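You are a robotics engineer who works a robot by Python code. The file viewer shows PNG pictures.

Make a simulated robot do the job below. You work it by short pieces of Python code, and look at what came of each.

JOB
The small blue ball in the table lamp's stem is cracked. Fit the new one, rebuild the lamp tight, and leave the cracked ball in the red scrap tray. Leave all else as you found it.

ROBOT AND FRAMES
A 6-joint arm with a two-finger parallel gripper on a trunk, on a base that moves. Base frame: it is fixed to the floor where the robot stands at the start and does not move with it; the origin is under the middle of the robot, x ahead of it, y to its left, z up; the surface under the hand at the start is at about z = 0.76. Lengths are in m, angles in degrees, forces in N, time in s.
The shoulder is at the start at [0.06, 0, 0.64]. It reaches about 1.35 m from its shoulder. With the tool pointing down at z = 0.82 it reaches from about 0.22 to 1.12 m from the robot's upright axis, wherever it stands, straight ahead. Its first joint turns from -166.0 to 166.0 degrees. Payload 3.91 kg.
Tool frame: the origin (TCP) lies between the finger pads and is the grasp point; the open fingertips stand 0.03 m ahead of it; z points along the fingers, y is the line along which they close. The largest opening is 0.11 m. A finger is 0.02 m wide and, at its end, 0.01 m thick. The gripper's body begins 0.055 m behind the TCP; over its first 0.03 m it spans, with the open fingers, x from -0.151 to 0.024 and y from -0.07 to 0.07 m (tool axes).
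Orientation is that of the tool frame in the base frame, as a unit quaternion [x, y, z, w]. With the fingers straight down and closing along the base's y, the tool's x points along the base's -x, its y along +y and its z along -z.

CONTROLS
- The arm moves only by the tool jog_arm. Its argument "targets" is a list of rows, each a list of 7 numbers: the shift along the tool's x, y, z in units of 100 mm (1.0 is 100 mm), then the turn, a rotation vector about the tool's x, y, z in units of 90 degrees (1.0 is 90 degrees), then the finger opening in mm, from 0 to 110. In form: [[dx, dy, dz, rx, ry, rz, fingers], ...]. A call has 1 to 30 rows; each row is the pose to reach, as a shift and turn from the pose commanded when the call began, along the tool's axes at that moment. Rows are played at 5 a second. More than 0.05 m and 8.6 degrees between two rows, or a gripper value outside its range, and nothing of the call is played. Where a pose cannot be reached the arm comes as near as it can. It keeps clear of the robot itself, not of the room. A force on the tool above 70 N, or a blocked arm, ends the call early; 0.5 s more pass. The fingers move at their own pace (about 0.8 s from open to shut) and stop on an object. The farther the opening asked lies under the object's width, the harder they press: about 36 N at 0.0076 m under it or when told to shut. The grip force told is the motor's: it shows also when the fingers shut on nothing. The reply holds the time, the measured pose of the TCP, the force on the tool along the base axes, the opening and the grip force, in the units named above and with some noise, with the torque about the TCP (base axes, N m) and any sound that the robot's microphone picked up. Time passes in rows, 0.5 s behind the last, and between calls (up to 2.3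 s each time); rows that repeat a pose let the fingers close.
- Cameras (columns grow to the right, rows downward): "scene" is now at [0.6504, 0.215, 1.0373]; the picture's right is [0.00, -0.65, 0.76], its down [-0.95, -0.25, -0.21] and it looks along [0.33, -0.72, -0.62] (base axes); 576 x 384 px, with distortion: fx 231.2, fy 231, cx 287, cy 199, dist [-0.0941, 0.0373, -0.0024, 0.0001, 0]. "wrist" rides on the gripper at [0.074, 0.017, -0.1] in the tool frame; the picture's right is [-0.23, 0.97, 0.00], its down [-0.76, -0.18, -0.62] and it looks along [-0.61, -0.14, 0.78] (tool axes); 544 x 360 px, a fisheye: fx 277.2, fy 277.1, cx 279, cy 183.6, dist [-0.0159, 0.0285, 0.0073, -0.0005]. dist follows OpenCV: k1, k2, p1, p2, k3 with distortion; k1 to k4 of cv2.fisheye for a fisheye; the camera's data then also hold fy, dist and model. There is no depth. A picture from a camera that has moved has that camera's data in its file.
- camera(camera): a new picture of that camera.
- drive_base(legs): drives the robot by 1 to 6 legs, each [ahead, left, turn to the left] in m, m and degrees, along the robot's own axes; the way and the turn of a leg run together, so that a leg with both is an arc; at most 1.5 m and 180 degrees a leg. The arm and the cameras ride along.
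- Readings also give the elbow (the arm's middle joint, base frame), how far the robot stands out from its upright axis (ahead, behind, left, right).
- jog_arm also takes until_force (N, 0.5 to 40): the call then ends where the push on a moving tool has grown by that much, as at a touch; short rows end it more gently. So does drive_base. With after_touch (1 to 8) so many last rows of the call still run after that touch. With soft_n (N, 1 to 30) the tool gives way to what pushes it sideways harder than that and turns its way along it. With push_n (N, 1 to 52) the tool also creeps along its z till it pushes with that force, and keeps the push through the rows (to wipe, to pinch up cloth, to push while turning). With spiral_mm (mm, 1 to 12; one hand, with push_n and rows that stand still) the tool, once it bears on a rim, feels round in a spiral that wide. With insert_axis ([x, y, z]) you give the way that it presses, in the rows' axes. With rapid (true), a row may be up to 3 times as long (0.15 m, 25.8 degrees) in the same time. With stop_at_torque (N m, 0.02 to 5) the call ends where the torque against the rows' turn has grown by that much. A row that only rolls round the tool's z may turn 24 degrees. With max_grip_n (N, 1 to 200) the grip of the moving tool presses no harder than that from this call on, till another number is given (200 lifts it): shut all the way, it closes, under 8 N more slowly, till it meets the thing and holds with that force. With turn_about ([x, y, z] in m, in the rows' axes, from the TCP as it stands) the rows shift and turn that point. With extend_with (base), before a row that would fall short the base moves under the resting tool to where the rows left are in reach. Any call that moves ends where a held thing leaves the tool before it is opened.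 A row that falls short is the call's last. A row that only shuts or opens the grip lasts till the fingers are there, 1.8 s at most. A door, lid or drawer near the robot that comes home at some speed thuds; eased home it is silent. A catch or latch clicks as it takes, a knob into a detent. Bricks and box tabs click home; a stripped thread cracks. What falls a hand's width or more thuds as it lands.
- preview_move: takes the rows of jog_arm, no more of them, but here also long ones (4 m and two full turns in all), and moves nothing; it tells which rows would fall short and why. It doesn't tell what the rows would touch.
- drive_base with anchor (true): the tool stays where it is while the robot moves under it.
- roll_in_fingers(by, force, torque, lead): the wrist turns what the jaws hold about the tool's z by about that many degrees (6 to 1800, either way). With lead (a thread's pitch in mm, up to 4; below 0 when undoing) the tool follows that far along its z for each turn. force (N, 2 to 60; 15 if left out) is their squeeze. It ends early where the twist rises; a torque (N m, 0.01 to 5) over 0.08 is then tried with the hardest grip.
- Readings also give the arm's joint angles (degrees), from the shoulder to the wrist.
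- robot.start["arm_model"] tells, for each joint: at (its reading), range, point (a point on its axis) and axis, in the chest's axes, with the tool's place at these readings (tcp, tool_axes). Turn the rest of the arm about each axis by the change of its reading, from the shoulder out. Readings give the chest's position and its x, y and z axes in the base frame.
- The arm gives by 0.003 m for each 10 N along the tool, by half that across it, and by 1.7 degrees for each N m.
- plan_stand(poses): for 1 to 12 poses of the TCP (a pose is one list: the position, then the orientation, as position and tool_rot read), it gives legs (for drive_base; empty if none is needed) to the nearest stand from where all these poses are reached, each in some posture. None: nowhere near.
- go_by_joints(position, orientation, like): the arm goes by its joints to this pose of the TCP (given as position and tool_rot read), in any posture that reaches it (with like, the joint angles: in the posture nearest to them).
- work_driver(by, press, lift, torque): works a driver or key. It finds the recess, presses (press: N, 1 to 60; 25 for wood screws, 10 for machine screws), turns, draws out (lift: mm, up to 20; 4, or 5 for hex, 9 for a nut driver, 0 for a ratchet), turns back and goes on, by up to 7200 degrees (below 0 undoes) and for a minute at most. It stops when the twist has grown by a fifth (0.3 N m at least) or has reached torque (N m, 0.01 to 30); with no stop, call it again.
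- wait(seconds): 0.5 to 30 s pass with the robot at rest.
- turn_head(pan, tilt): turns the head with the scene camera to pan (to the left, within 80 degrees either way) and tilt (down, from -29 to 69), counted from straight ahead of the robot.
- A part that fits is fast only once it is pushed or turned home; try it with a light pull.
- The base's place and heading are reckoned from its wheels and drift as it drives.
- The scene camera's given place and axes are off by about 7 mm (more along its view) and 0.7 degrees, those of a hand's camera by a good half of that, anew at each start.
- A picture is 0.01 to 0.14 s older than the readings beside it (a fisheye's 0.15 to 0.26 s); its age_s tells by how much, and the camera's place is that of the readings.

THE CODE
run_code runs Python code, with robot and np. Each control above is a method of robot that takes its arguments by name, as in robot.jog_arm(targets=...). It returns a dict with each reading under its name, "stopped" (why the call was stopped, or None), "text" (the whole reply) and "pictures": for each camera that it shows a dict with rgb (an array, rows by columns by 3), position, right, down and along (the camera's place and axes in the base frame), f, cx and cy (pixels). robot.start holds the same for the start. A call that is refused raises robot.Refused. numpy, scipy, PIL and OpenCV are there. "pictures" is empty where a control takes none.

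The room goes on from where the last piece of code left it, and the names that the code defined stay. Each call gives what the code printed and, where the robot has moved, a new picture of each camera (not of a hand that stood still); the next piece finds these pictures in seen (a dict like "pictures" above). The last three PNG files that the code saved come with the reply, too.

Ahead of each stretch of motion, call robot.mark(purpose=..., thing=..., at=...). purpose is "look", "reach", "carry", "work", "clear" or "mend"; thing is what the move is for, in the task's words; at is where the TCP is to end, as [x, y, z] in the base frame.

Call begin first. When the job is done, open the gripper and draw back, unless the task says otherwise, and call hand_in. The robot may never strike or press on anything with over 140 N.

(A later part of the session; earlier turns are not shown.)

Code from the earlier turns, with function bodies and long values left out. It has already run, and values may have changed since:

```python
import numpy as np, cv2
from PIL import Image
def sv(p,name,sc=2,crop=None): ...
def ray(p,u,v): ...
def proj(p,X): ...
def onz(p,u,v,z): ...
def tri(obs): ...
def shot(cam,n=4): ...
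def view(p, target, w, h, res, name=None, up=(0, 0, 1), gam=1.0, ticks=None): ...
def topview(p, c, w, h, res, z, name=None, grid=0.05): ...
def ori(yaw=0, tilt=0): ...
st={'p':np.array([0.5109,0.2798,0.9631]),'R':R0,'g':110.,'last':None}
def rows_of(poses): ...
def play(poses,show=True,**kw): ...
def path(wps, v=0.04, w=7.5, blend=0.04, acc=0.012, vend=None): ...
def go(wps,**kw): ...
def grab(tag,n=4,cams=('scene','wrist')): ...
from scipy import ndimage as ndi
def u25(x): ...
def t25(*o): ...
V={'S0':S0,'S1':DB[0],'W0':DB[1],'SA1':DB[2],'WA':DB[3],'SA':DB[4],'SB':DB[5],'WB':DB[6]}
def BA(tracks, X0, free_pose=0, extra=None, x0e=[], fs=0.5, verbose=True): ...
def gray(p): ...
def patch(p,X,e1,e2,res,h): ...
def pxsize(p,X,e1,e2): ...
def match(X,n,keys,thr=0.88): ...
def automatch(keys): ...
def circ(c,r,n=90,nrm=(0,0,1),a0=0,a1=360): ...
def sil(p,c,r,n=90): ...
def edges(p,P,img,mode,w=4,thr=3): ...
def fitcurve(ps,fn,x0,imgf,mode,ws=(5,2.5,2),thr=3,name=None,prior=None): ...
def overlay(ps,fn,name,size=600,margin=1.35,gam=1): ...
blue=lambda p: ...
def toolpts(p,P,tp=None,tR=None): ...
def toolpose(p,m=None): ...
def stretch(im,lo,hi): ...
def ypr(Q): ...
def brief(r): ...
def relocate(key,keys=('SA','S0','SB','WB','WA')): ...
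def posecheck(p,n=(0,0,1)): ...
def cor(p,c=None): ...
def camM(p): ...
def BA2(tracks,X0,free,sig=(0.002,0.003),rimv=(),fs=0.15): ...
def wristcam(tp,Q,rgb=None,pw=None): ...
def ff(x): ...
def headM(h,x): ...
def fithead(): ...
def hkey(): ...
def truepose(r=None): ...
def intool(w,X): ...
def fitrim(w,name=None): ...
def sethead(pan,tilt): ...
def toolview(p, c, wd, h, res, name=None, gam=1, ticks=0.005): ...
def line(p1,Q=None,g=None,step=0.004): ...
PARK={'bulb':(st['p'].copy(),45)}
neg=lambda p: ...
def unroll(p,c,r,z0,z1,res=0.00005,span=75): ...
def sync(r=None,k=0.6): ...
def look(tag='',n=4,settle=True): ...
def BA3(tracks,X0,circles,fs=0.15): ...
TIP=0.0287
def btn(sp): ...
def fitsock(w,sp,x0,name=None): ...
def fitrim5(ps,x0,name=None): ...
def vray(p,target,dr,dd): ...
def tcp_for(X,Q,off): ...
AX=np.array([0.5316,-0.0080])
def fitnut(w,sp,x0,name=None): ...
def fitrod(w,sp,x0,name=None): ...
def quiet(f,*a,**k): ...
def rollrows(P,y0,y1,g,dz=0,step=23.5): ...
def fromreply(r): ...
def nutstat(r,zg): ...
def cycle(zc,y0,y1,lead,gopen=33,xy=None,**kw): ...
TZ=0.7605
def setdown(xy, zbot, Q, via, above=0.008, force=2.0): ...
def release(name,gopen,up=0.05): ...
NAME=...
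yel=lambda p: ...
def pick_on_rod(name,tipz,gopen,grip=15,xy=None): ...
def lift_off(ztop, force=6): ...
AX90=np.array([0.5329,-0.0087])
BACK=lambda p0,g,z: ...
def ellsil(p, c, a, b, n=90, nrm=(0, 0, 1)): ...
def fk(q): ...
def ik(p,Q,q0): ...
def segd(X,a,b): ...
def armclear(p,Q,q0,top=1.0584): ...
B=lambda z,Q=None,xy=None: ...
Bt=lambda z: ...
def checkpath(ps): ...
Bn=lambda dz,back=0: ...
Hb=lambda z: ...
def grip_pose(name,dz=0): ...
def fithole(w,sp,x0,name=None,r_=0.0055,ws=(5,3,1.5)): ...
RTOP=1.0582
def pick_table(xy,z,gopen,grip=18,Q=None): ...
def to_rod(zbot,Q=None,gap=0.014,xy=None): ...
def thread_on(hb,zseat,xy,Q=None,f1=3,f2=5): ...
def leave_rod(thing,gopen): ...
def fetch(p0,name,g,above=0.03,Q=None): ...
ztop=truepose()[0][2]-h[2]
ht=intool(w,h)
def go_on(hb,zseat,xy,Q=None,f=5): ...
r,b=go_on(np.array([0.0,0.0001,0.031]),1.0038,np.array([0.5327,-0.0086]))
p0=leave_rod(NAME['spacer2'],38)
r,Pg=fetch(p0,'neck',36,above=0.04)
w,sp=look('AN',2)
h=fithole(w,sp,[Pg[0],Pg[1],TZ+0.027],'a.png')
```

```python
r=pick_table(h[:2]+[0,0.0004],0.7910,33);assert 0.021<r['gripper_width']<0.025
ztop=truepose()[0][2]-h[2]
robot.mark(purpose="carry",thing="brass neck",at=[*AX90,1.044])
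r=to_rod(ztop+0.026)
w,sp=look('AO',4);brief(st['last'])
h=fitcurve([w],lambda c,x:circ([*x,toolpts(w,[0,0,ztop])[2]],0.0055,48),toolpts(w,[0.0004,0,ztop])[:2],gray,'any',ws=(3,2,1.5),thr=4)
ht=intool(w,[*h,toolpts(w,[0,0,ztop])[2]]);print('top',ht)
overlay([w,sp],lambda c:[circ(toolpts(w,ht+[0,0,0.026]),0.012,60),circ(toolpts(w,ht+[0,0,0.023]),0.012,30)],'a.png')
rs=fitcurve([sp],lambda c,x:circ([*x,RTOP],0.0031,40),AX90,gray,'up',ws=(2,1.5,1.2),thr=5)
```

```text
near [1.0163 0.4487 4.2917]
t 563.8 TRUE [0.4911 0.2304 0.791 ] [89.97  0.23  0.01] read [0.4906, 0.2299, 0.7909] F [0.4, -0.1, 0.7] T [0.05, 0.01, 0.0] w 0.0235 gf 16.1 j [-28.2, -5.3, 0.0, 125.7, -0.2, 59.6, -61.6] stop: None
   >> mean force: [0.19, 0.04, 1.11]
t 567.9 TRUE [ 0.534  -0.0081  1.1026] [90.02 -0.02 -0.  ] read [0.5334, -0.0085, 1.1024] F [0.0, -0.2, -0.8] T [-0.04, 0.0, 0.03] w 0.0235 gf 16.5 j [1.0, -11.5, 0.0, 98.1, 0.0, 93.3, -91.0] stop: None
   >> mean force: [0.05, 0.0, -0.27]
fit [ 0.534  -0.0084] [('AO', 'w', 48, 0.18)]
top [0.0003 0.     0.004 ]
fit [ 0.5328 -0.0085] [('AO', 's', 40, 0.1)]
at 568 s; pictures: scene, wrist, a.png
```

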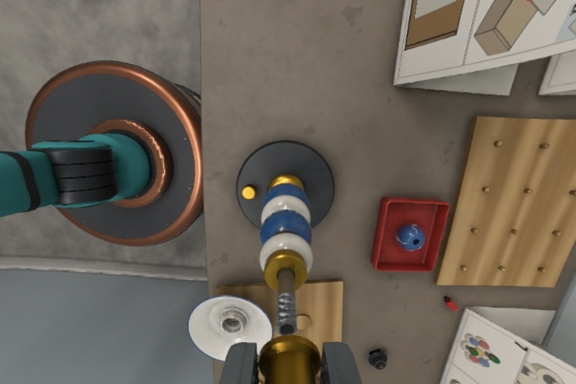

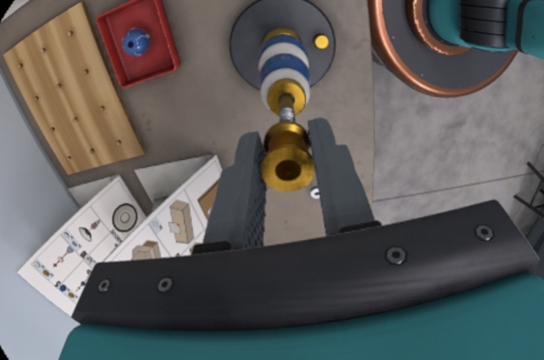

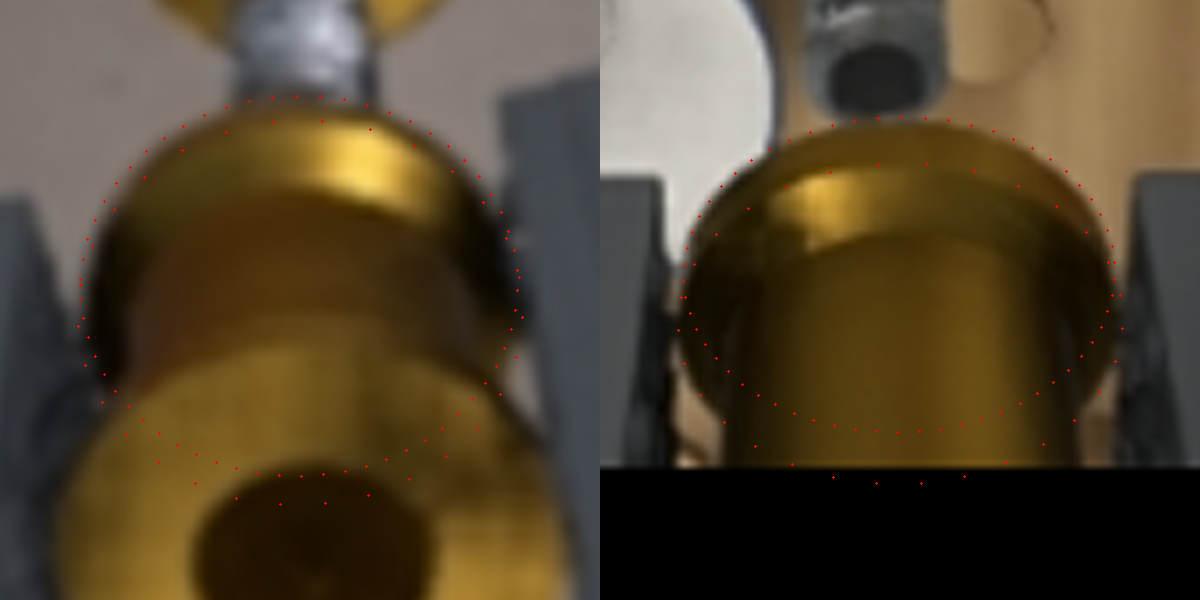

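```python
hb=np.array([0.0002,-0.0001,0.030]);xy=np.array([0.5328,-0.0086])
r,b,Hf=thread_on(hb,1.0137,xy)
if 1.03<b[2]<1.045: r,b=go_on(hb,1.0137,xy)
assert abs(b[2]-1.0137)<0.001
p0=leave_rod(NAME['neck'],35)
r,Pg=fetch(p0,'nut',38,above=0.022)
w,sp=look('AP',2);brief(st['last'])
h=fitnut(w,sp,[Pg[0],Pg[1],TZ+0.0105],'a.png');print(Pg)
h2=fitcurve([w,sp],lambda c,x:circ(x[:3],x[3],48),[*h,0.0048],gray,'up',ws=(3,2,1.5),thr=4)
```

```text
over the tip [ 0.533  -0.0083  1.0605]
t 571.2 TRUE [ 0.5326 -0.0092  1.0674] [90.02 -0.03 -0.  ] read [0.5309, -0.0089, 1.0671] F [-0.3, -1.0, -0.6] T [0.02, 0.01, -0.01] w 0.0235 gf 15.7 j [1.2, -12.0, 0.0, 102.2, 0.0, 89.7, -91.2] stop: stopped in row 10: the force on the tool changed by as much as was asked; the commanded pose now lies on the row's line, as far along as the tool got
   >> stopped in row 10: the force on the tool changed by as much as was asked; the commanded pose now lies on the row's line, as far along as the tool got
underside [ 0.5327 -0.0094  1.0374] seat 1.0137
t 573.5 TRUE [ 0.5325 -0.009   1.0436] [90.02  0.02 -0.04] read [0.5318, -0.0102, 1.043] F [0.6, 0.3, 3.2] T [-0.06, -0.06, -0.01] w 0.0235 gf 16.1 j [1.1, -12.1, 0.0, 104.8, 0.0, 87.2, -91.1] stop: None
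underside [ 0.5326 -0.0092  1.0136] seat 1.0137
t 579.0 TRUE [0.5297 0.2906 0.8138] [90.02  0.05  0.09] read [0.5289, 0.2906, 0.8136] F [-0.8, -0.7, -0.1] T [-0.01, -0.03, 0.0] w 0.0386 gf 0.1 j [-31.8, -0.3, 0.0, 117.9, 0.0, 62.4, -58.2] stop: None
   >> mean force: [0.17, 0.09, -0.01]
fit [0.5301 0.2892 0.7711] [('AP', 'w', 90, 0.2), ('AP', 's', 64, 0.15)]
[0.5304 0.2899 0.793 ]
fit [0.5301 0.2893 0.7712 0.0048] [('AP', 'w', 48, 0.11), ('AP', 's', 48, 0.05)]
at 579 s; pictures: scene, wrist, a.png
```

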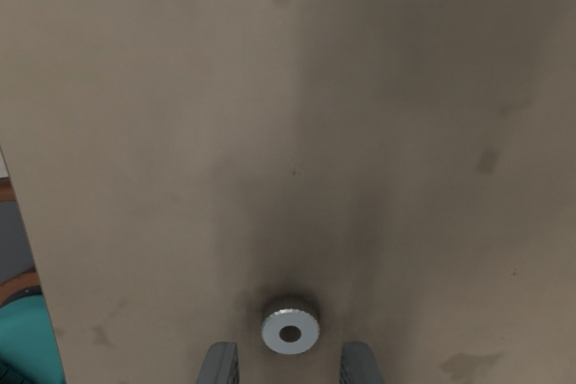

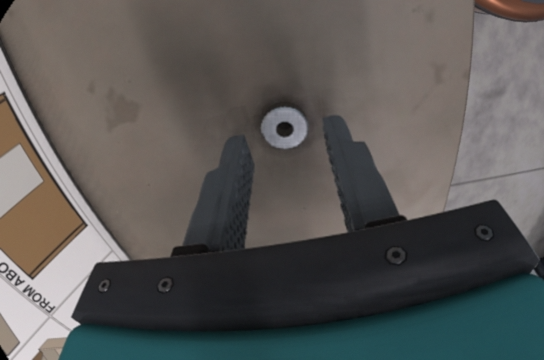

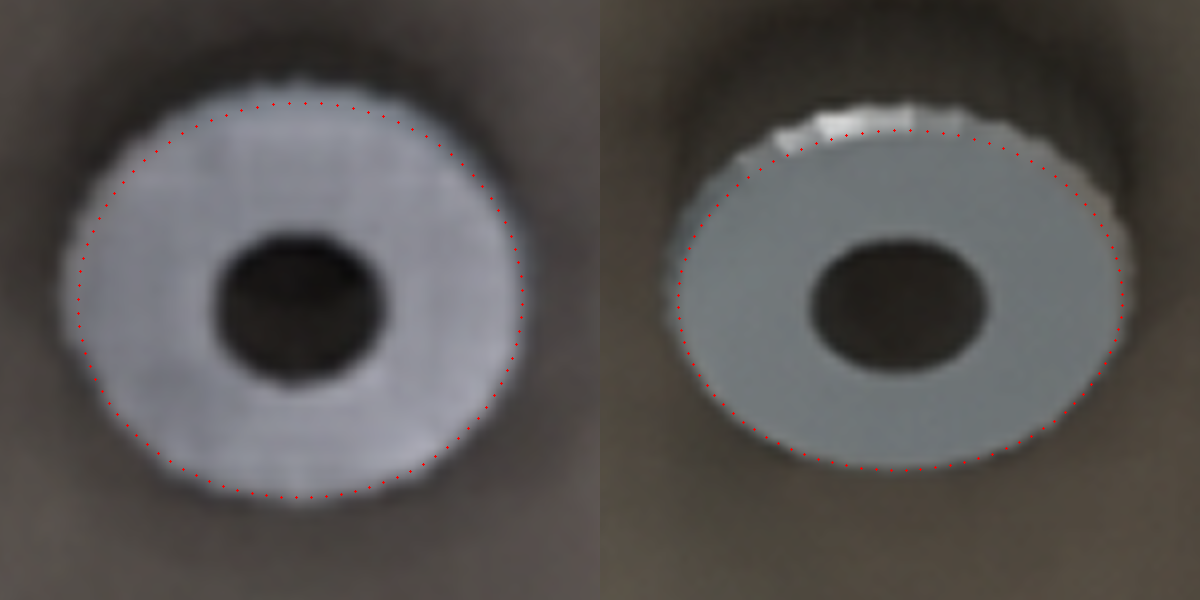

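```python
r=pick_table(h2[:2]+[0,0.0003],0.7917,35,grip=20);assert 0.023<r['gripper_width']<0.027
ztop=truepose()[0][2]-h2[2]
Qs=ori(148);AX148=np.array([0.5330,-0.0078])
robot.mark(purpose="carry",thing="knurled nut",at=[*AX148,1.076])
r=to_rod(ztop+0.010,Q=Qs,xy=AX148,gap=0.016)
w,sp=look('AQ',4);brief(st['last'])
h=fitnut(w,sp,toolpts(w,[0.0003,0,ztop]));ht=intool(w,h);print(ht,ztop)
h2=fitcurve([w],lambda c,x:circ([*x,h[2]],0.0048,48),h[:2],gray,'any',ws=(2,1.5),thr=4);print(intool(w,[*h2,h[2]]))
rs=fitcurve([sp],lambda c,x:circ([*x,RTOP],0.0031,40),AX148,gray,'up',ws=(2,1.5,1.2),thr=5,name='b.png')
nk=fitcurve([sp],lambda c,x:circ([*rs,x[0]],0.012),[1.0399],gray,'any',ws=(2.5,2,1.5),thr=4)
```

```text
near [0.2032 0.7559 3.9239]
t 581.3 TRUE [0.5302 0.2897 0.7915] [90.01 -0.08  0.04] read [0.5294, 0.2901, 0.7902] F [-0.3, 0.3, 1.1] T [0.02, 0.02, -0.01] w 0.0253 gf 17.0 j [-31.6, 0.6, 0.0, 119.5, 0.1, 59.8, -58.4] stop: None
   >> mean force: [-0.14, 0.45, 1.25]
t 585.7 TRUE [ 0.5326 -0.0105  1.1023] [147.97  -0.1   -0.2 ] read [0.5322, -0.0101, 1.1027] F [-0.3, 0.5, -1.1] T [-0.01, -0.01, 0.0] w 0.0253 gf 17.2 j [1.4, -11.6, 0.0, 98.2, 0.2, 93.3, -149.4] stop: None
   >> mean force: [-0.58, 0.42, -0.6]
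fit [ 0.5329 -0.0105  1.0808] [('AQ', 'w', 56, 0.12), ('AQ', 's', 44, 0.21)]
[ 0.0004 -0.0001  0.0215] 0.02036691609428687
fit [ 0.5328 -0.0104] [('AQ', 'w', 46, 0.1)]
[ 0.0002 -0.0001  0.0215]
fit [ 0.5327 -0.008 ] [('AQ', 's', 40, 0.08)]
fit [1.04] [('AQ', 's', 57, 0.34)]
at 586 s; pictures: scene, wrist, b.png
```

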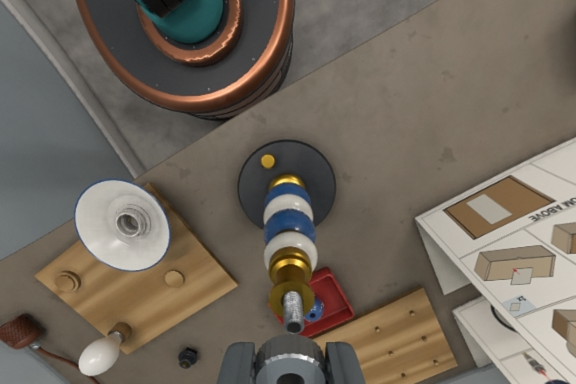

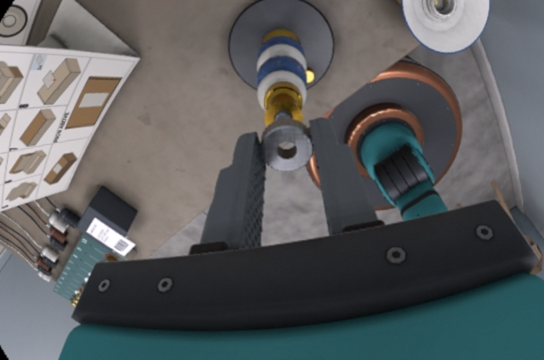

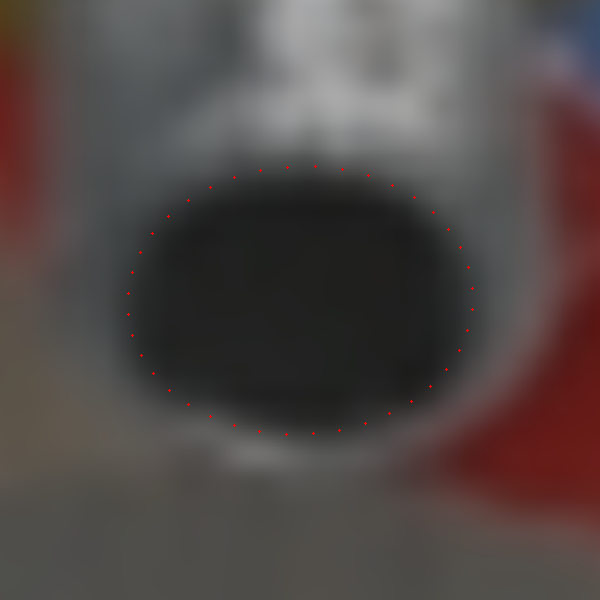

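```python
hb=np.array([0.0001,-0.0001,0.0307]);xy=np.array([0.5328,-0.0079])
r,b,Hf=thread_on(hb,1.0455,xy,Q=Qs,f2=3)
w,sp=look('AR',2,settle=False);n_=fitnut(w,sp,toolpts(w,[0,0,0.0207]),'a.png');print(intool(w,n_))
```

```text
over the tip [ 0.5321 -0.0069  1.062 ]
t 588.3 TRUE [ 0.5326 -0.0081  1.087 ] [147.97  -0.17  -0.24] read [0.5324, -0.0081, 1.0865] F [-0.6, 0.3, -0.6] T [0.02, 0.02, 0.03] w 0.0253 gf 17.7 j [1.2, -11.7, 0.0, 99.9, 0.3, 91.7, -149.1] stop: stopped in row 5: the force on the tool changed by as much as was asked; the commanded pose now lies on the row's line, as far along as the tool got
   >> stopped in row 5: the force on the tool changed by as much as was asked; the commanded pose now lies on the row's line, as far along as the tool got
underside [ 0.5327 -0.0079  1.0563] seat 1.0455
fit [ 0.5329 -0.0081  1.0655] [('AR', 'w', 51, 0.13), ('AR', 's', 43, 0.25)]
[ 0.0004 -0.0001  0.0215]
at 588 s; pictures: scene, wrist, a.png
```

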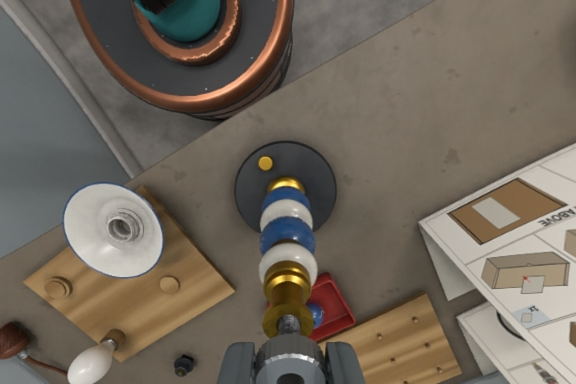

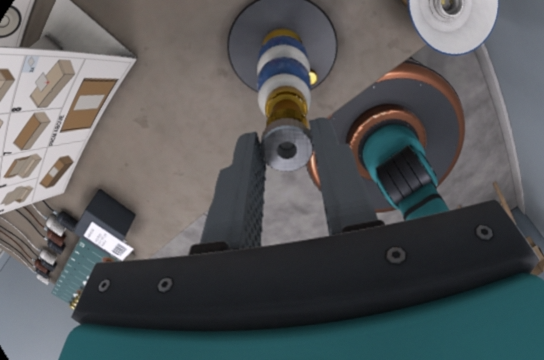

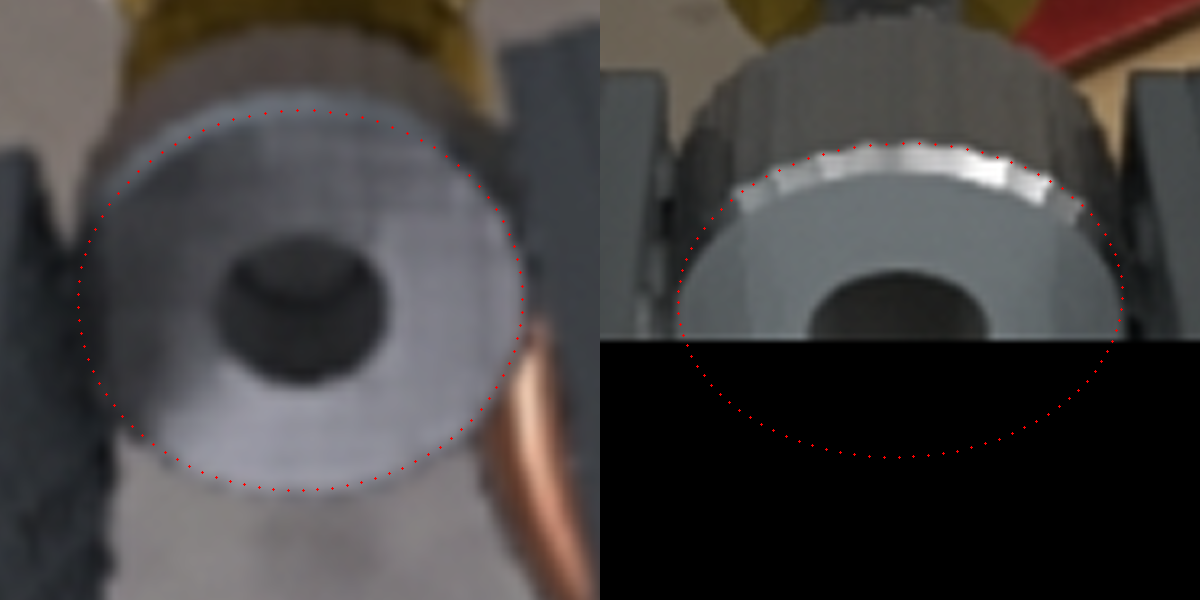

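```python
hb=np.array([0.0,-0.0001,0.0305])
H=lambda z:tcp_for([*xy,z],Qs,hb);sync(k=0.5)
r=play([(H(z),Qs,0) for z in np.arange(1.0555,1.0425,-0.0015)],until_force=5)
tp,Qq=truepose();print('underside',tp+Qq.apply(hb))
```

```text
t 590.5 TRUE [ 0.5324 -0.0075  1.0761] [147.96   0.26   0.27] read [0.5314, -0.0073, 1.0755] F [-0.3, -0.4, 0.4] T [0.02, 0.01, 0.02] w 0.0253 gf 17.1 j [0.8, -11.9, 0.0, 101.2, -0.4, 90.5, -148.7] stop: None
underside [ 0.5325 -0.0076  1.0456]
at 590 s; pictures: scene, wrist
```

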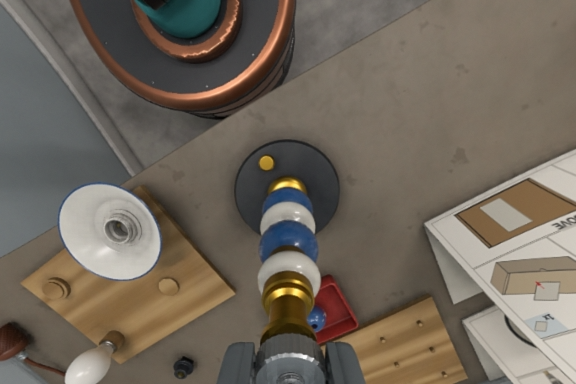

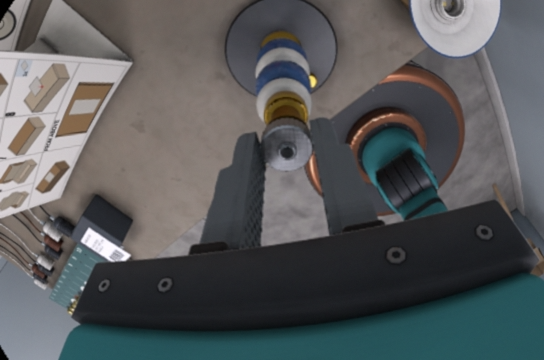

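```python
robot.mark(purpose="work",thing="knurled nut",at=[*AX148,1.072])
def nutz(tag='n'):
    w,sp=look(tag,n=2,settle=False)
    # height from the bore's near edge in the head picture, on the rod's axis; the outline from the wrist picture
    c=toolpts(w,[0,0,0.0205])
    a=quiet(fitcurve,[w,sp],lambda c_,x:circ(x[:3],0.0132),c+[0,0,-0.0009],gray,'any',ws=(1.5,1.2),thr=3)
    return w,sp,a
Pc=st['p']+[0,0,0.0006]
r=play(rollrows(Pc,148,-148,0,dz=-0.0008)+[(Pc-[0,0,0.0008],ori(-148),0)],stop_at_torque=0.25);tin=296
w,sp=look('AS',2,settle=False);print('nut top if unslipped',w['tp'][2]-0.0205,btn(sp))
Image.fromarray(np.hstack([toolview(V[k],[0,0,0.03],0.05,0.05,0.0001,gam=0.7) for k in('WAR','SAR','WAS','SAS')])).save('a.png')
```

```text
t 593.8 TRUE [ 0.5319 -0.0079  1.075 ] [-147.79   -0.38    0.23] read [0.5329, -0.0079, 1.0734] F [1.4, -1.3, 3.3] T [0.03, -0.05, 0.05] w 0.0252 gf 21.3 j [0.8, -11.8, 0.0, 101.3, -0.4, 90.6, 147.0] stop: None
nut top if unslipped 1.0545131532728718 (array([ 0.4759, -0.0061,  0.7995]), 132)
at 594 s; pictures: scene, wrist, a.png
```

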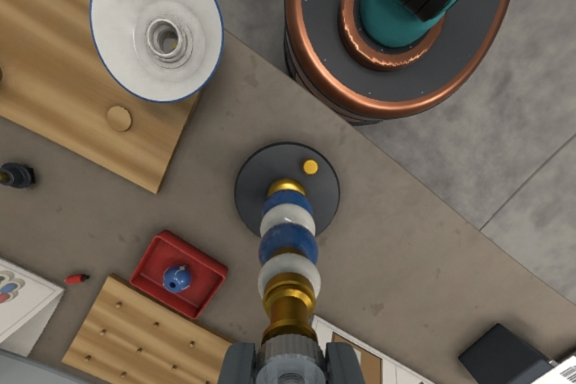

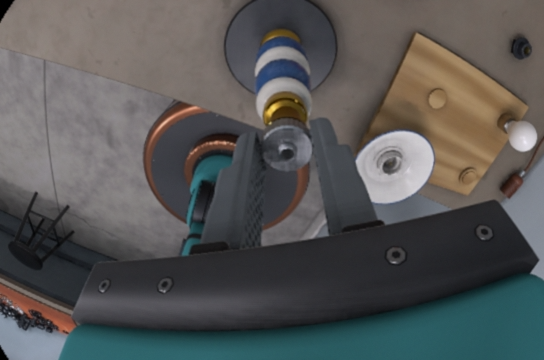

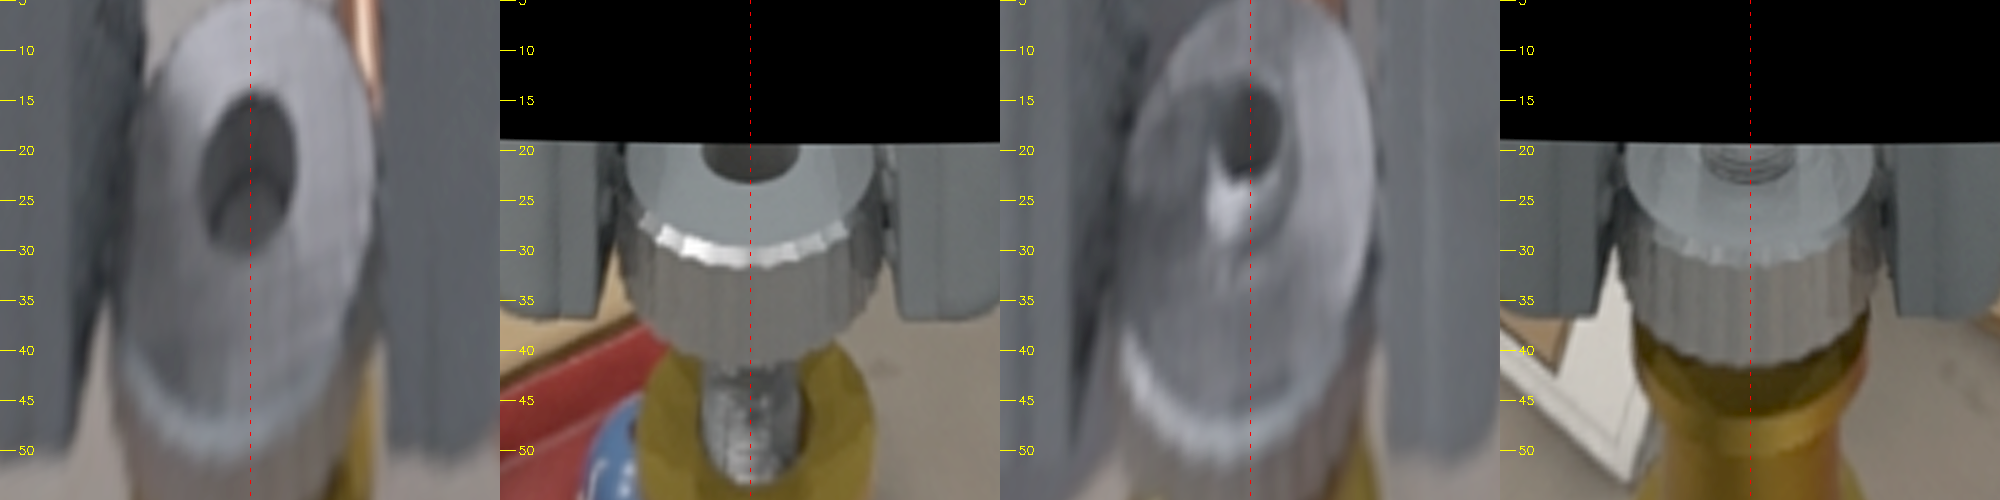

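```python
def gap(sp):
    im=toolview(sp,[-0.0126,0,0.033],0.012,0.02,0.00005,ticks=1).astype(float)[:,30:-30]
    im=np.delete(im,np.s_[86:95],1).mean(1);ye=(im[:,0]-im[:,2])/(im.sum(1)+1);g_=im.mean(1)
    z=0.023+np.arange(len(im))*0.00005
    i=np.argmax(ndi.gaussian_filter1d(ye,5,order=1)[20:-20])+20
    d=ndi.gaussian_filter1d(g_,4,order=1);j=i+8+np.argmax(d[i+8:i+150])
    return round(z[i]*1000,1),round(z[j]*1000,1),round((z[j]-z[i])*1000,1)
print('was tight',gap(V['SR']),'free',gap(V['SS']),'now',gap(V['SAS']))
def stroke_in(lead,gopen,y0=148,y1=-148,dzc=0,step=23.5,tq=0.12,grip=20,ycur=None):
    Pc=st['p']+[0,0,dzc];ycur=ypr(st['R'])[0] if ycur is None else ycur
    play([(st['p'],st['R'],gopen)]+rollrows(Pc,ycur,y0,gopen)+[(Pc,ori(y0),0)],show=False,max_grip_n=grip)
    return play(rollrows(Pc,y0,y1,0,dz=-lead*abs(y1-y0)/360,step=step),stop_at_torque=tq)
for i in range(2):
    r=stroke_in(0.001,33,dzc=0.0008 if i==0 else 0);tin+=296
    w,sp=look('AT',2,settle=False);print(tin,gap(sp),btn(sp))
    if r['stopped']: break
Image.fromarray(np.hstack([toolview(V[k],[-0.0126,0,0.028],0.04,0.03,0.00008,gam=0.7) for k in('SR','SAS','SAT')])).save('a.png')
```

```text
was tight (np.float64(30.4), np.float64(31.2), np.float64(0.8)) free (np.float64(31.5), np.float64(36.3), np.float64(4.8)) now (np.float64(29.6), np.float64(33.7), np.float64(4.1))
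t 601.6 TRUE [ 0.5318 -0.0079  1.0746] [-148.23   -0.35    0.25] read [0.5329, -0.0079, 1.073] F [-4.1, 0.2, -0.3] T [-0.03, 0.08, 0.02] w 0.0259 gf 17.7 j [0.8, -11.8, 0.0, 101.3, -0.4, 90.5, 147.4] stop: None
592 (np.float64(30.0), np.float64(33.3), np.float64(3.2)) (array([ 0.4758, -0.006 ,  0.7995]), 133)
t 609.9 TRUE [ 0.5322 -0.0077  1.074 ] [-148.03   -0.39    0.19] read [0.5321, -0.0077, 1.0735] F [-1.4, 1.7, 0.3] T [0.0, 0.02, 0.01] w 0.0257 gf 17.6 j [0.8, -11.8, 0.0, 101.3, -0.4, 90.5, 147.2] stop: None
888 (np.float64(30.6), np.float64(33.2), np.float64(2.6)) (array([ 0.4757, -0.0061,  0.7995]), 134)
at 610 s; pictures: scene, wrist, a.png
```

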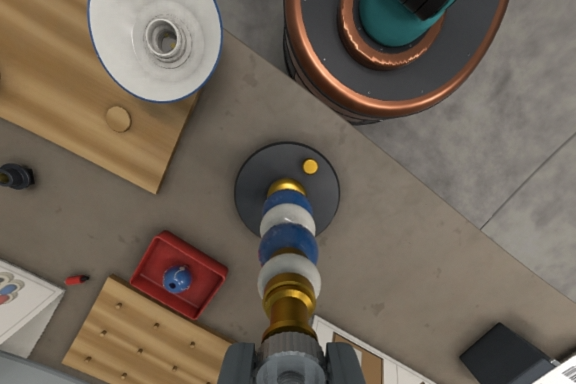

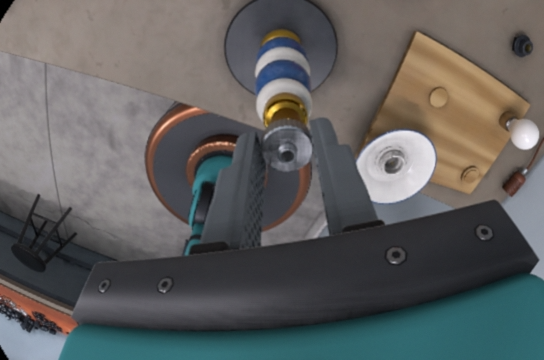

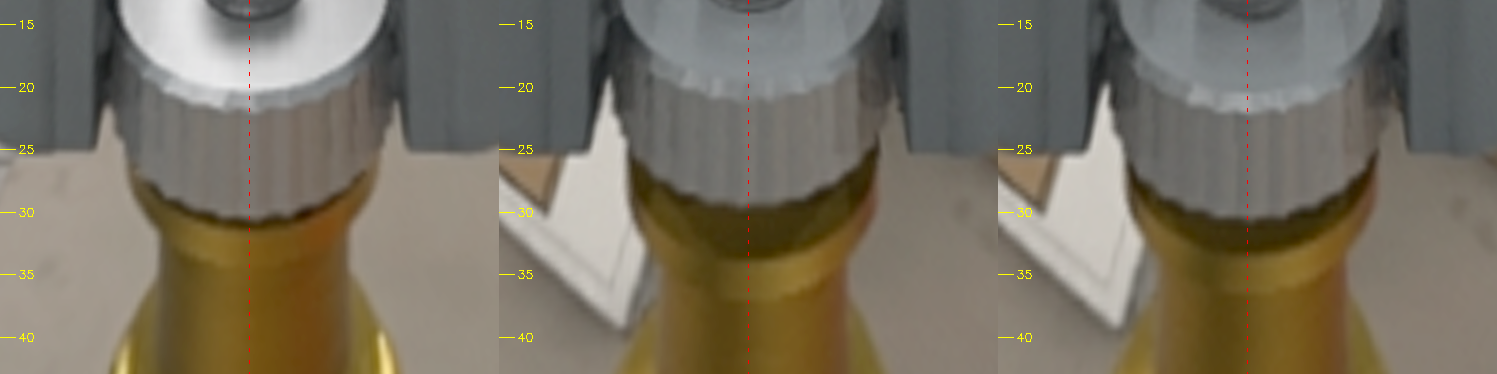

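```python
for i in range(2):
    r=stroke_in(0.001,33,step=23.5 if i==0 else 14);tin+=296
    w,sp=look('AT',2,settle=False);print(tin,gap(sp),btn(sp))
    if r['stopped']: break
```

```text
t 617.9 TRUE [ 0.5319 -0.0079  1.0729] [-147.76   -0.19    0.26] read [0.5326, -0.0091, 1.0728] F [1.6, -0.1, -0.3] T [0.04, -0.05, 0.01] w 0.0253 gf 17.9 j [0.8, -11.9, 0.0, 101.6, -0.4, 90.2, 146.9] stop: None
1184 (np.float64(30.2), np.float64(31.8), np.float64(1.6)) (array([ 0.4757, -0.006 ,  0.7995]), 133)
t 627.0 TRUE [ 0.5319 -0.0083  1.0719] [-98.18  -0.22  -0.04] read [0.5323, -0.0075, 1.0716] F [-0.7, 1.0, 0.0] T [0.08, 0.07, -0.12] w 0.0253 gf 17.4 j [0.9, -11.9, 0.0, 101.7, -0.2, 90.1, 97.3] stop: stopped in row 21: the torque grew by the amount asked; the commanded pose is now the measured one
   >> stopped in row 21: the torque grew by the amount asked; the commanded pose is now the measured one
1480 (np.float64(29.8), np.float64(30.8), np.float64(1.0)) (array([ 0.4759, -0.0066,  0.7995]), 151)
at 627 s; pictures: scene, wrist
```

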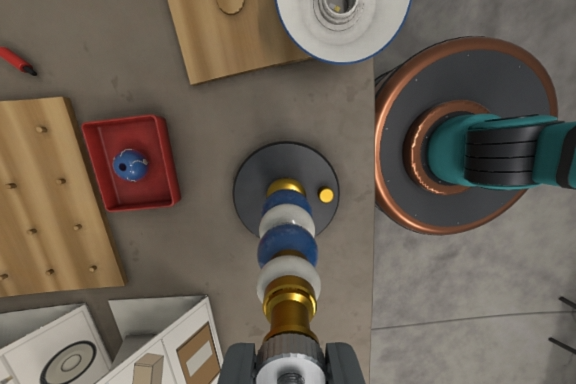

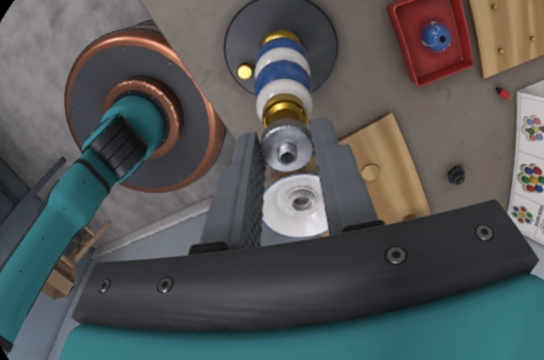

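```python
def tighten(target,step=6,nmax=8,grip=200,lim=-160):
    P=st['p'].copy();y=ypr(st['R'])[0]
    for i in range(nmax):
        if y-step<lim: print('out of travel');return False
        ps=[(P,ori(y-step*a),0) for a in(0.34,0.67,1,1)]
        r=play(ps,show=False,max_grip_n=grip,stop_at_torque=target+0.25);y=ypr(st['R'])[0]
        w,sp=look('t',1,settle=False);b=btn(sp)
        print('cmd',round(y,1),'yaw',ypr(w['tR'])[0].round(1),'T',r['wrist_torque'],'F',r['force'],'w',r['gripper_width'],None if b is None else b[0][:2],r['stopped'],[l for l in r['text'].split('\n') if 'sound' in l or 'heard' in l])
        if r['wrist_torque'][2]>=target or r['stopped']: return True
        if b is not None and b[1]>100 and abs(b[0][1]+0.0063)>0.003: print('foot turned');return False
    return False
print(tighten(0.33,nmax=5));print(gap(V['St']))
```

```text
cmd -104.2 yaw -103.2 T [0.03, -0.04, 0.19] F [-0.2, 2.8, 0.2] w 0.0248 [ 0.476  -0.0062] None []
cmd -110.2 yaw -109.4 T [0.0, -0.09, 0.25] F [1.6, 1.8, 0.4] w 0.0248 [ 0.4758 -0.0062] None []
cmd -116.2 yaw -115.3 T [-0.04, -0.03, 0.25] F [1.4, -2.5, 0.3] w 0.0248 [ 0.4759 -0.0064] None []
cmd -122.2 yaw -121.3 T [-0.02, -0.01, 0.25] F [-1.0, -1.8, 0.7] w 0.0248 [ 0.476  -0.0061] None []
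cmd -128.2 yaw -126.9 T [0.03, -0.05, 0.35] F [0.8, -0.2, 0.5] w 0.0252 [ 0.476  -0.0062] None []
True
(np.float64(30.6), np.float64(31.6), np.float64(1.0))
at 633 s; pictures: scene, wrist
```

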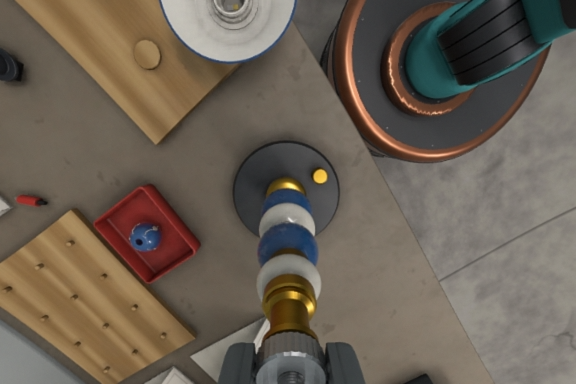

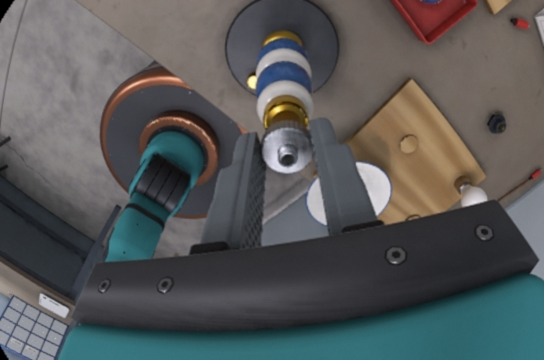

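```python
r=robot.wait(seconds=0.5);print(r['wrist_torque'],r['gripper_width']);st['last']=r
w0_,s0_=look('AU',3,settle=False)
print(tighten(0.33,step=5,nmax=1))
w,sp=look('AV',3,settle=False)
n_=fitnut(w,sp,[*AX,1.0516]);print(gap(sp))
Image.fromarray(np.vstack([unroll(p,quiet(fitnut,ww,p,[*AX,1.0516]),0.0132,1.040,1.054,res=0.00005,span=60) for ww,p in((w0_,s0_),(w,sp))])).save('a.png')
```

```text
[0.03, -0.05, 0.35] 0.0252
cmd -133.2 yaw -132.5 T [-0.04, -0.05, 0.26] F [3.8, -0.6, 3.2] w 0.0253 [ 0.476  -0.0062] None []
False
fit [ 0.5324 -0.0074  1.0515] [('AV', 'w', 57, 0.11), ('AV', 's', 30, 0.05)]
(np.float64(30.4), np.float64(31.4), np.float64(1.0))
at 634 s; pictures: scene, wrist, a.png
```

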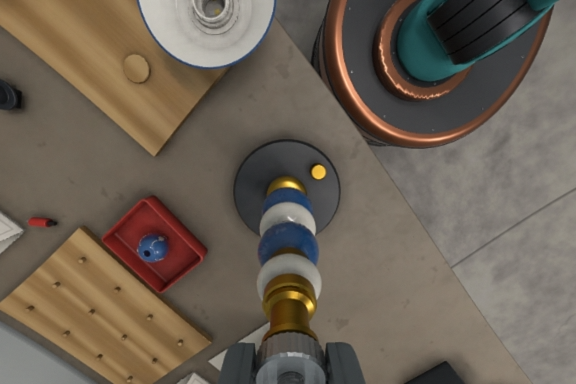

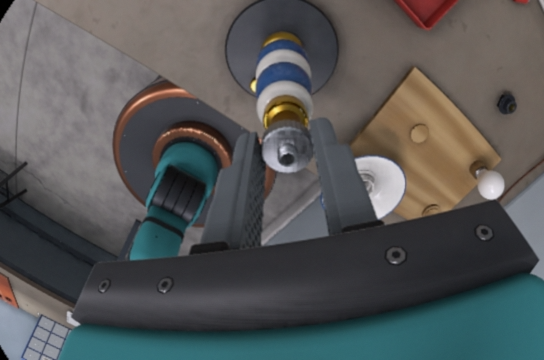

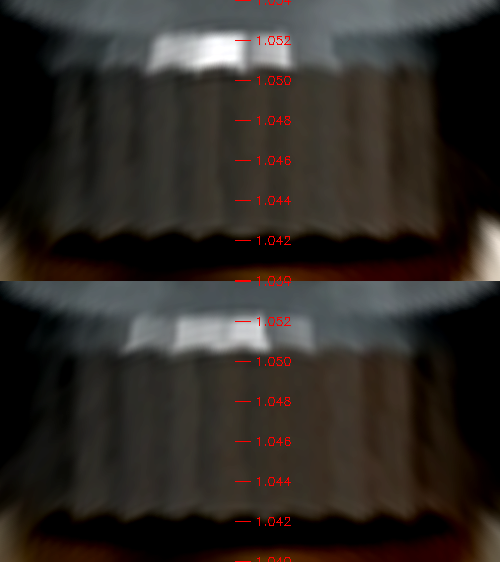

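```python
p0=leave_rod(NAME['nut'],36)
SK=PARK['socket'][0];print(SK)
Pg=np.array([SK[0],SK[1],0.8195+TIP])
robot.mark(purpose="reach",thing="socket with shade",at=list(Pg))
r=go([(p0+[0,0,0.05],ori(-130),38),([0.50,-0.12,1.13],ori(-45),46),([0.45,-0.222,1.03],ori(45),52),(Pg+[0,0,0.09],ori(90),53),(Pg+[0,0,0.035],ori(90),53)],blend=0.04,show=False)
w,sp=look('AW',4);brief(st['last'])
b=fitsock(w,sp,SK,'a.png');x=fitrim5([w,sp],SK+[0,0,0.012])
fl=fitcurve([w,sp],lambda c,x:circ(x[:3],0.028),[*b[:2],b[2]-0.013],neg,'ridge',ws=(4,3,2.5),thr=4)
Image.fromarray(np.hstack([unroll(sp,b,r_,b[2]-0.02,b[2]+0.005) for r_ in(0.019,0.022,0.028)])).save('b.png')
```

```text
[ 0.4427 -0.2301  0.8309]
t 644.2 TRUE [ 0.4434 -0.2306  0.8841] [89.81 -0.1   0.13] read [0.4427, -0.2312, 0.8831] F [-0.7, 0.6, -0.4] T [0.0, 0.01, 0.03] w 0.0522 gf 0.0 j [31.2, -12.7, 0.0, 122.2, 0.0, 70.7, -121.0] stop: None
   >> mean force: [-0.1, -0.06, 0.09]
fit [ 0.4425 -0.23    0.8312] [('AW', 'w', 90, 0.2), ('AW', 's', 90, 0.29)]
fit [ 0.4424 -0.2296  0.8434 -0.0024  0.0117] [('AW', 'w', 69, 0.21), ('AW', 's', 56, 0.11)]
tilt deg [-0.1361  0.6717]
fit [ 0.4428 -0.23    0.8179] [('AW', 'w', 46, 0.21), ('AW', 's', 41, 0.23)]
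at 644 s; pictures: scene, wrist, a.png, b.png
```

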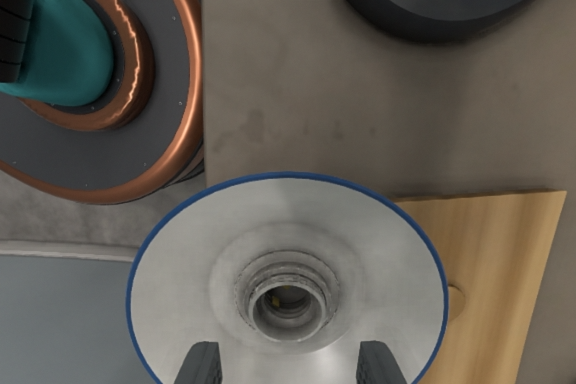

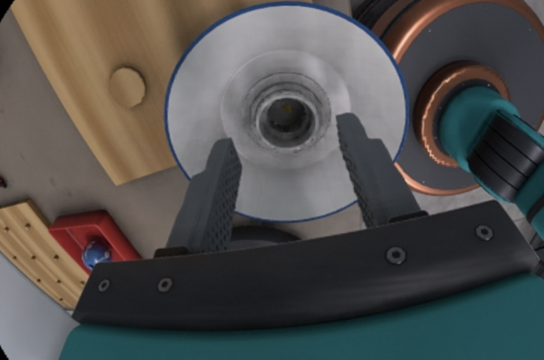

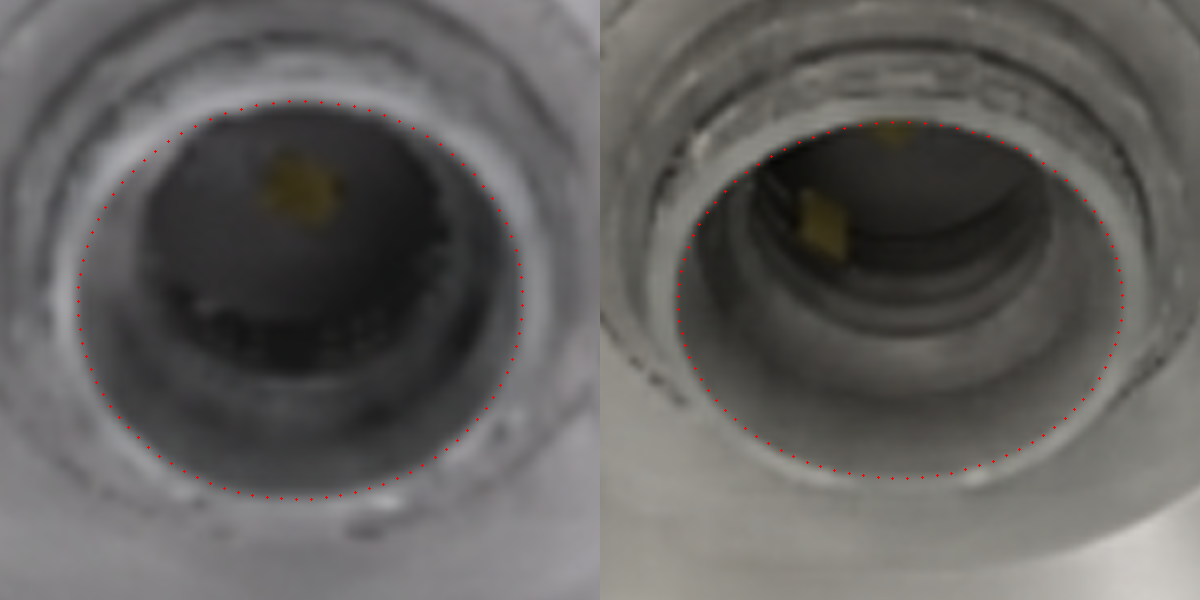

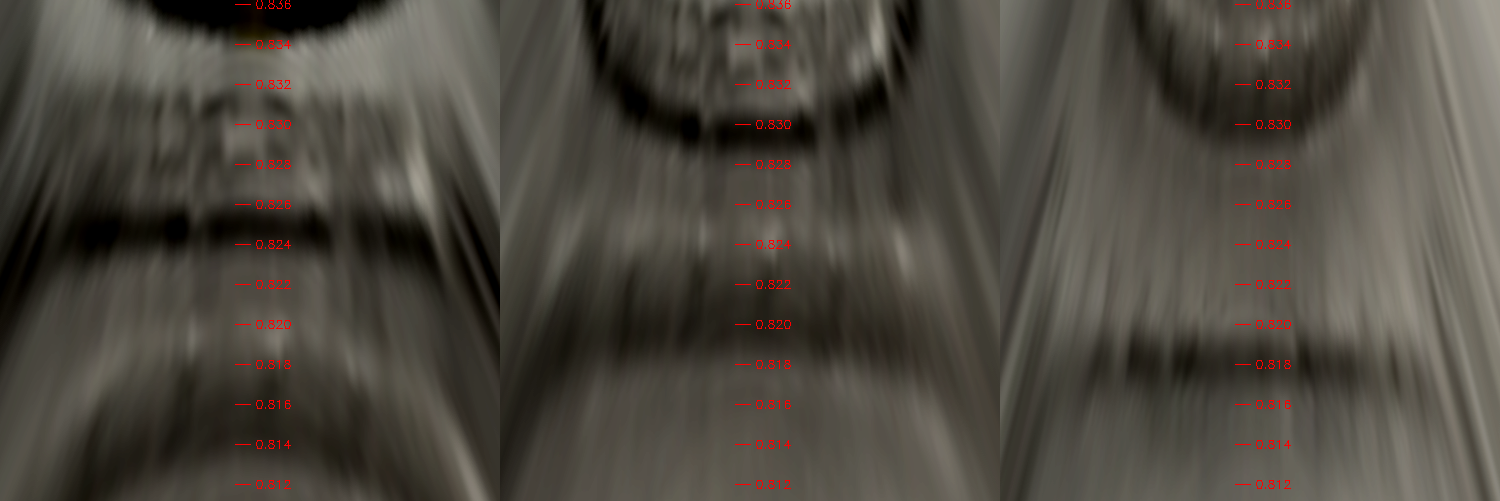

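```python
fitrim5([V['WH'],V['SH']],[*AX,1.123])
r=pick_table([0.4426,-0.2297],0.8190+TIP,52,grip=200)
w,sp=look('AX',2,settle=False);b=fitsock(w,sp,toolpts(w,[0,0,0.0168]));print(intool(w,b))
assert 0.040<r['gripper_width']<0.046
robot.mark(purpose="carry",thing="socket with shade",at=[*AX148,1.133])
sync(k=0.5);p0=st['p'].copy()
r=play([(p0+[0,0,dz],st['R'],0) for dz in(0.002,0.005,0.010,0.017,0.025,0.025)])
w,sp=look('AY',4,settle=False);b=fitsock(w,sp,toolpts(w,[0,0,0.0168]),'a.png');print(intool(w,b))
x=fitrim5([w,sp],toolpts(w,[0,0,0.005]),'b.png');print(intool(w,x[:3]),w['tR'].inv().apply([x[3],x[4],1]))
```

```text
fit [ 0.5315 -0.008   1.1227 -0.0024 -0.0007] [('H', 'w', 55, 0.11), ('H', 's', 39, 1.27)]
tilt deg [-0.1371 -0.0406]
near [ 0.4885 -0.1023  4.6132]
t 646.8 TRUE [ 0.4419 -0.2297  0.849 ] [90.28  0.06 -0.3 ] read [0.4418, -0.2293, 0.8476] F [-0.6, 1.1, 6.5] T [0.07, 0.01, 0.03] w 0.0441 gf 36.2 j [31.2, -12.0, 0.0, 125.4, 0.1, 66.3, -121.5] stop: None
   >> mean force: [0.46, 0.58, 6.05]
fit [ 0.4418 -0.2301  0.831 ] [('AX', 'w', 90, 0.23), ('AX', 's', 38, 0.2)]
[0.0004 0.0002 0.018 ]
t 648.6 TRUE [ 0.4412 -0.2291  0.8722] [90.26  0.12 -0.25] read [0.4403, -0.23, 0.8708] F [0.4, -0.6, -1.1] T [-0.01, 0.0, -0.02] w 0.0441 gf 35.9 j [31.1, -12.8, 0.0, 123.5, 0.0, 69.0, -121.4] stop: None
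fit [ 0.441  -0.2296  0.8542] [('AY', 'w', 90, 0.2), ('AY', 's', 38, 0.19)]
[0.0004 0.0002 0.018 ]
fit [ 0.4406 -0.2292  0.8664 -0.0153  0.0068] [('AY', 'w', 53, 0.31), ('AY', 's', 36, 0.73)]
tilt deg [-0.8788  0.3875]
[0.0001 0.0006 0.0058] [-0.0047  0.0109 -1.0001]
at 649 s; pictures: scene, wrist, a.png, b.png
```

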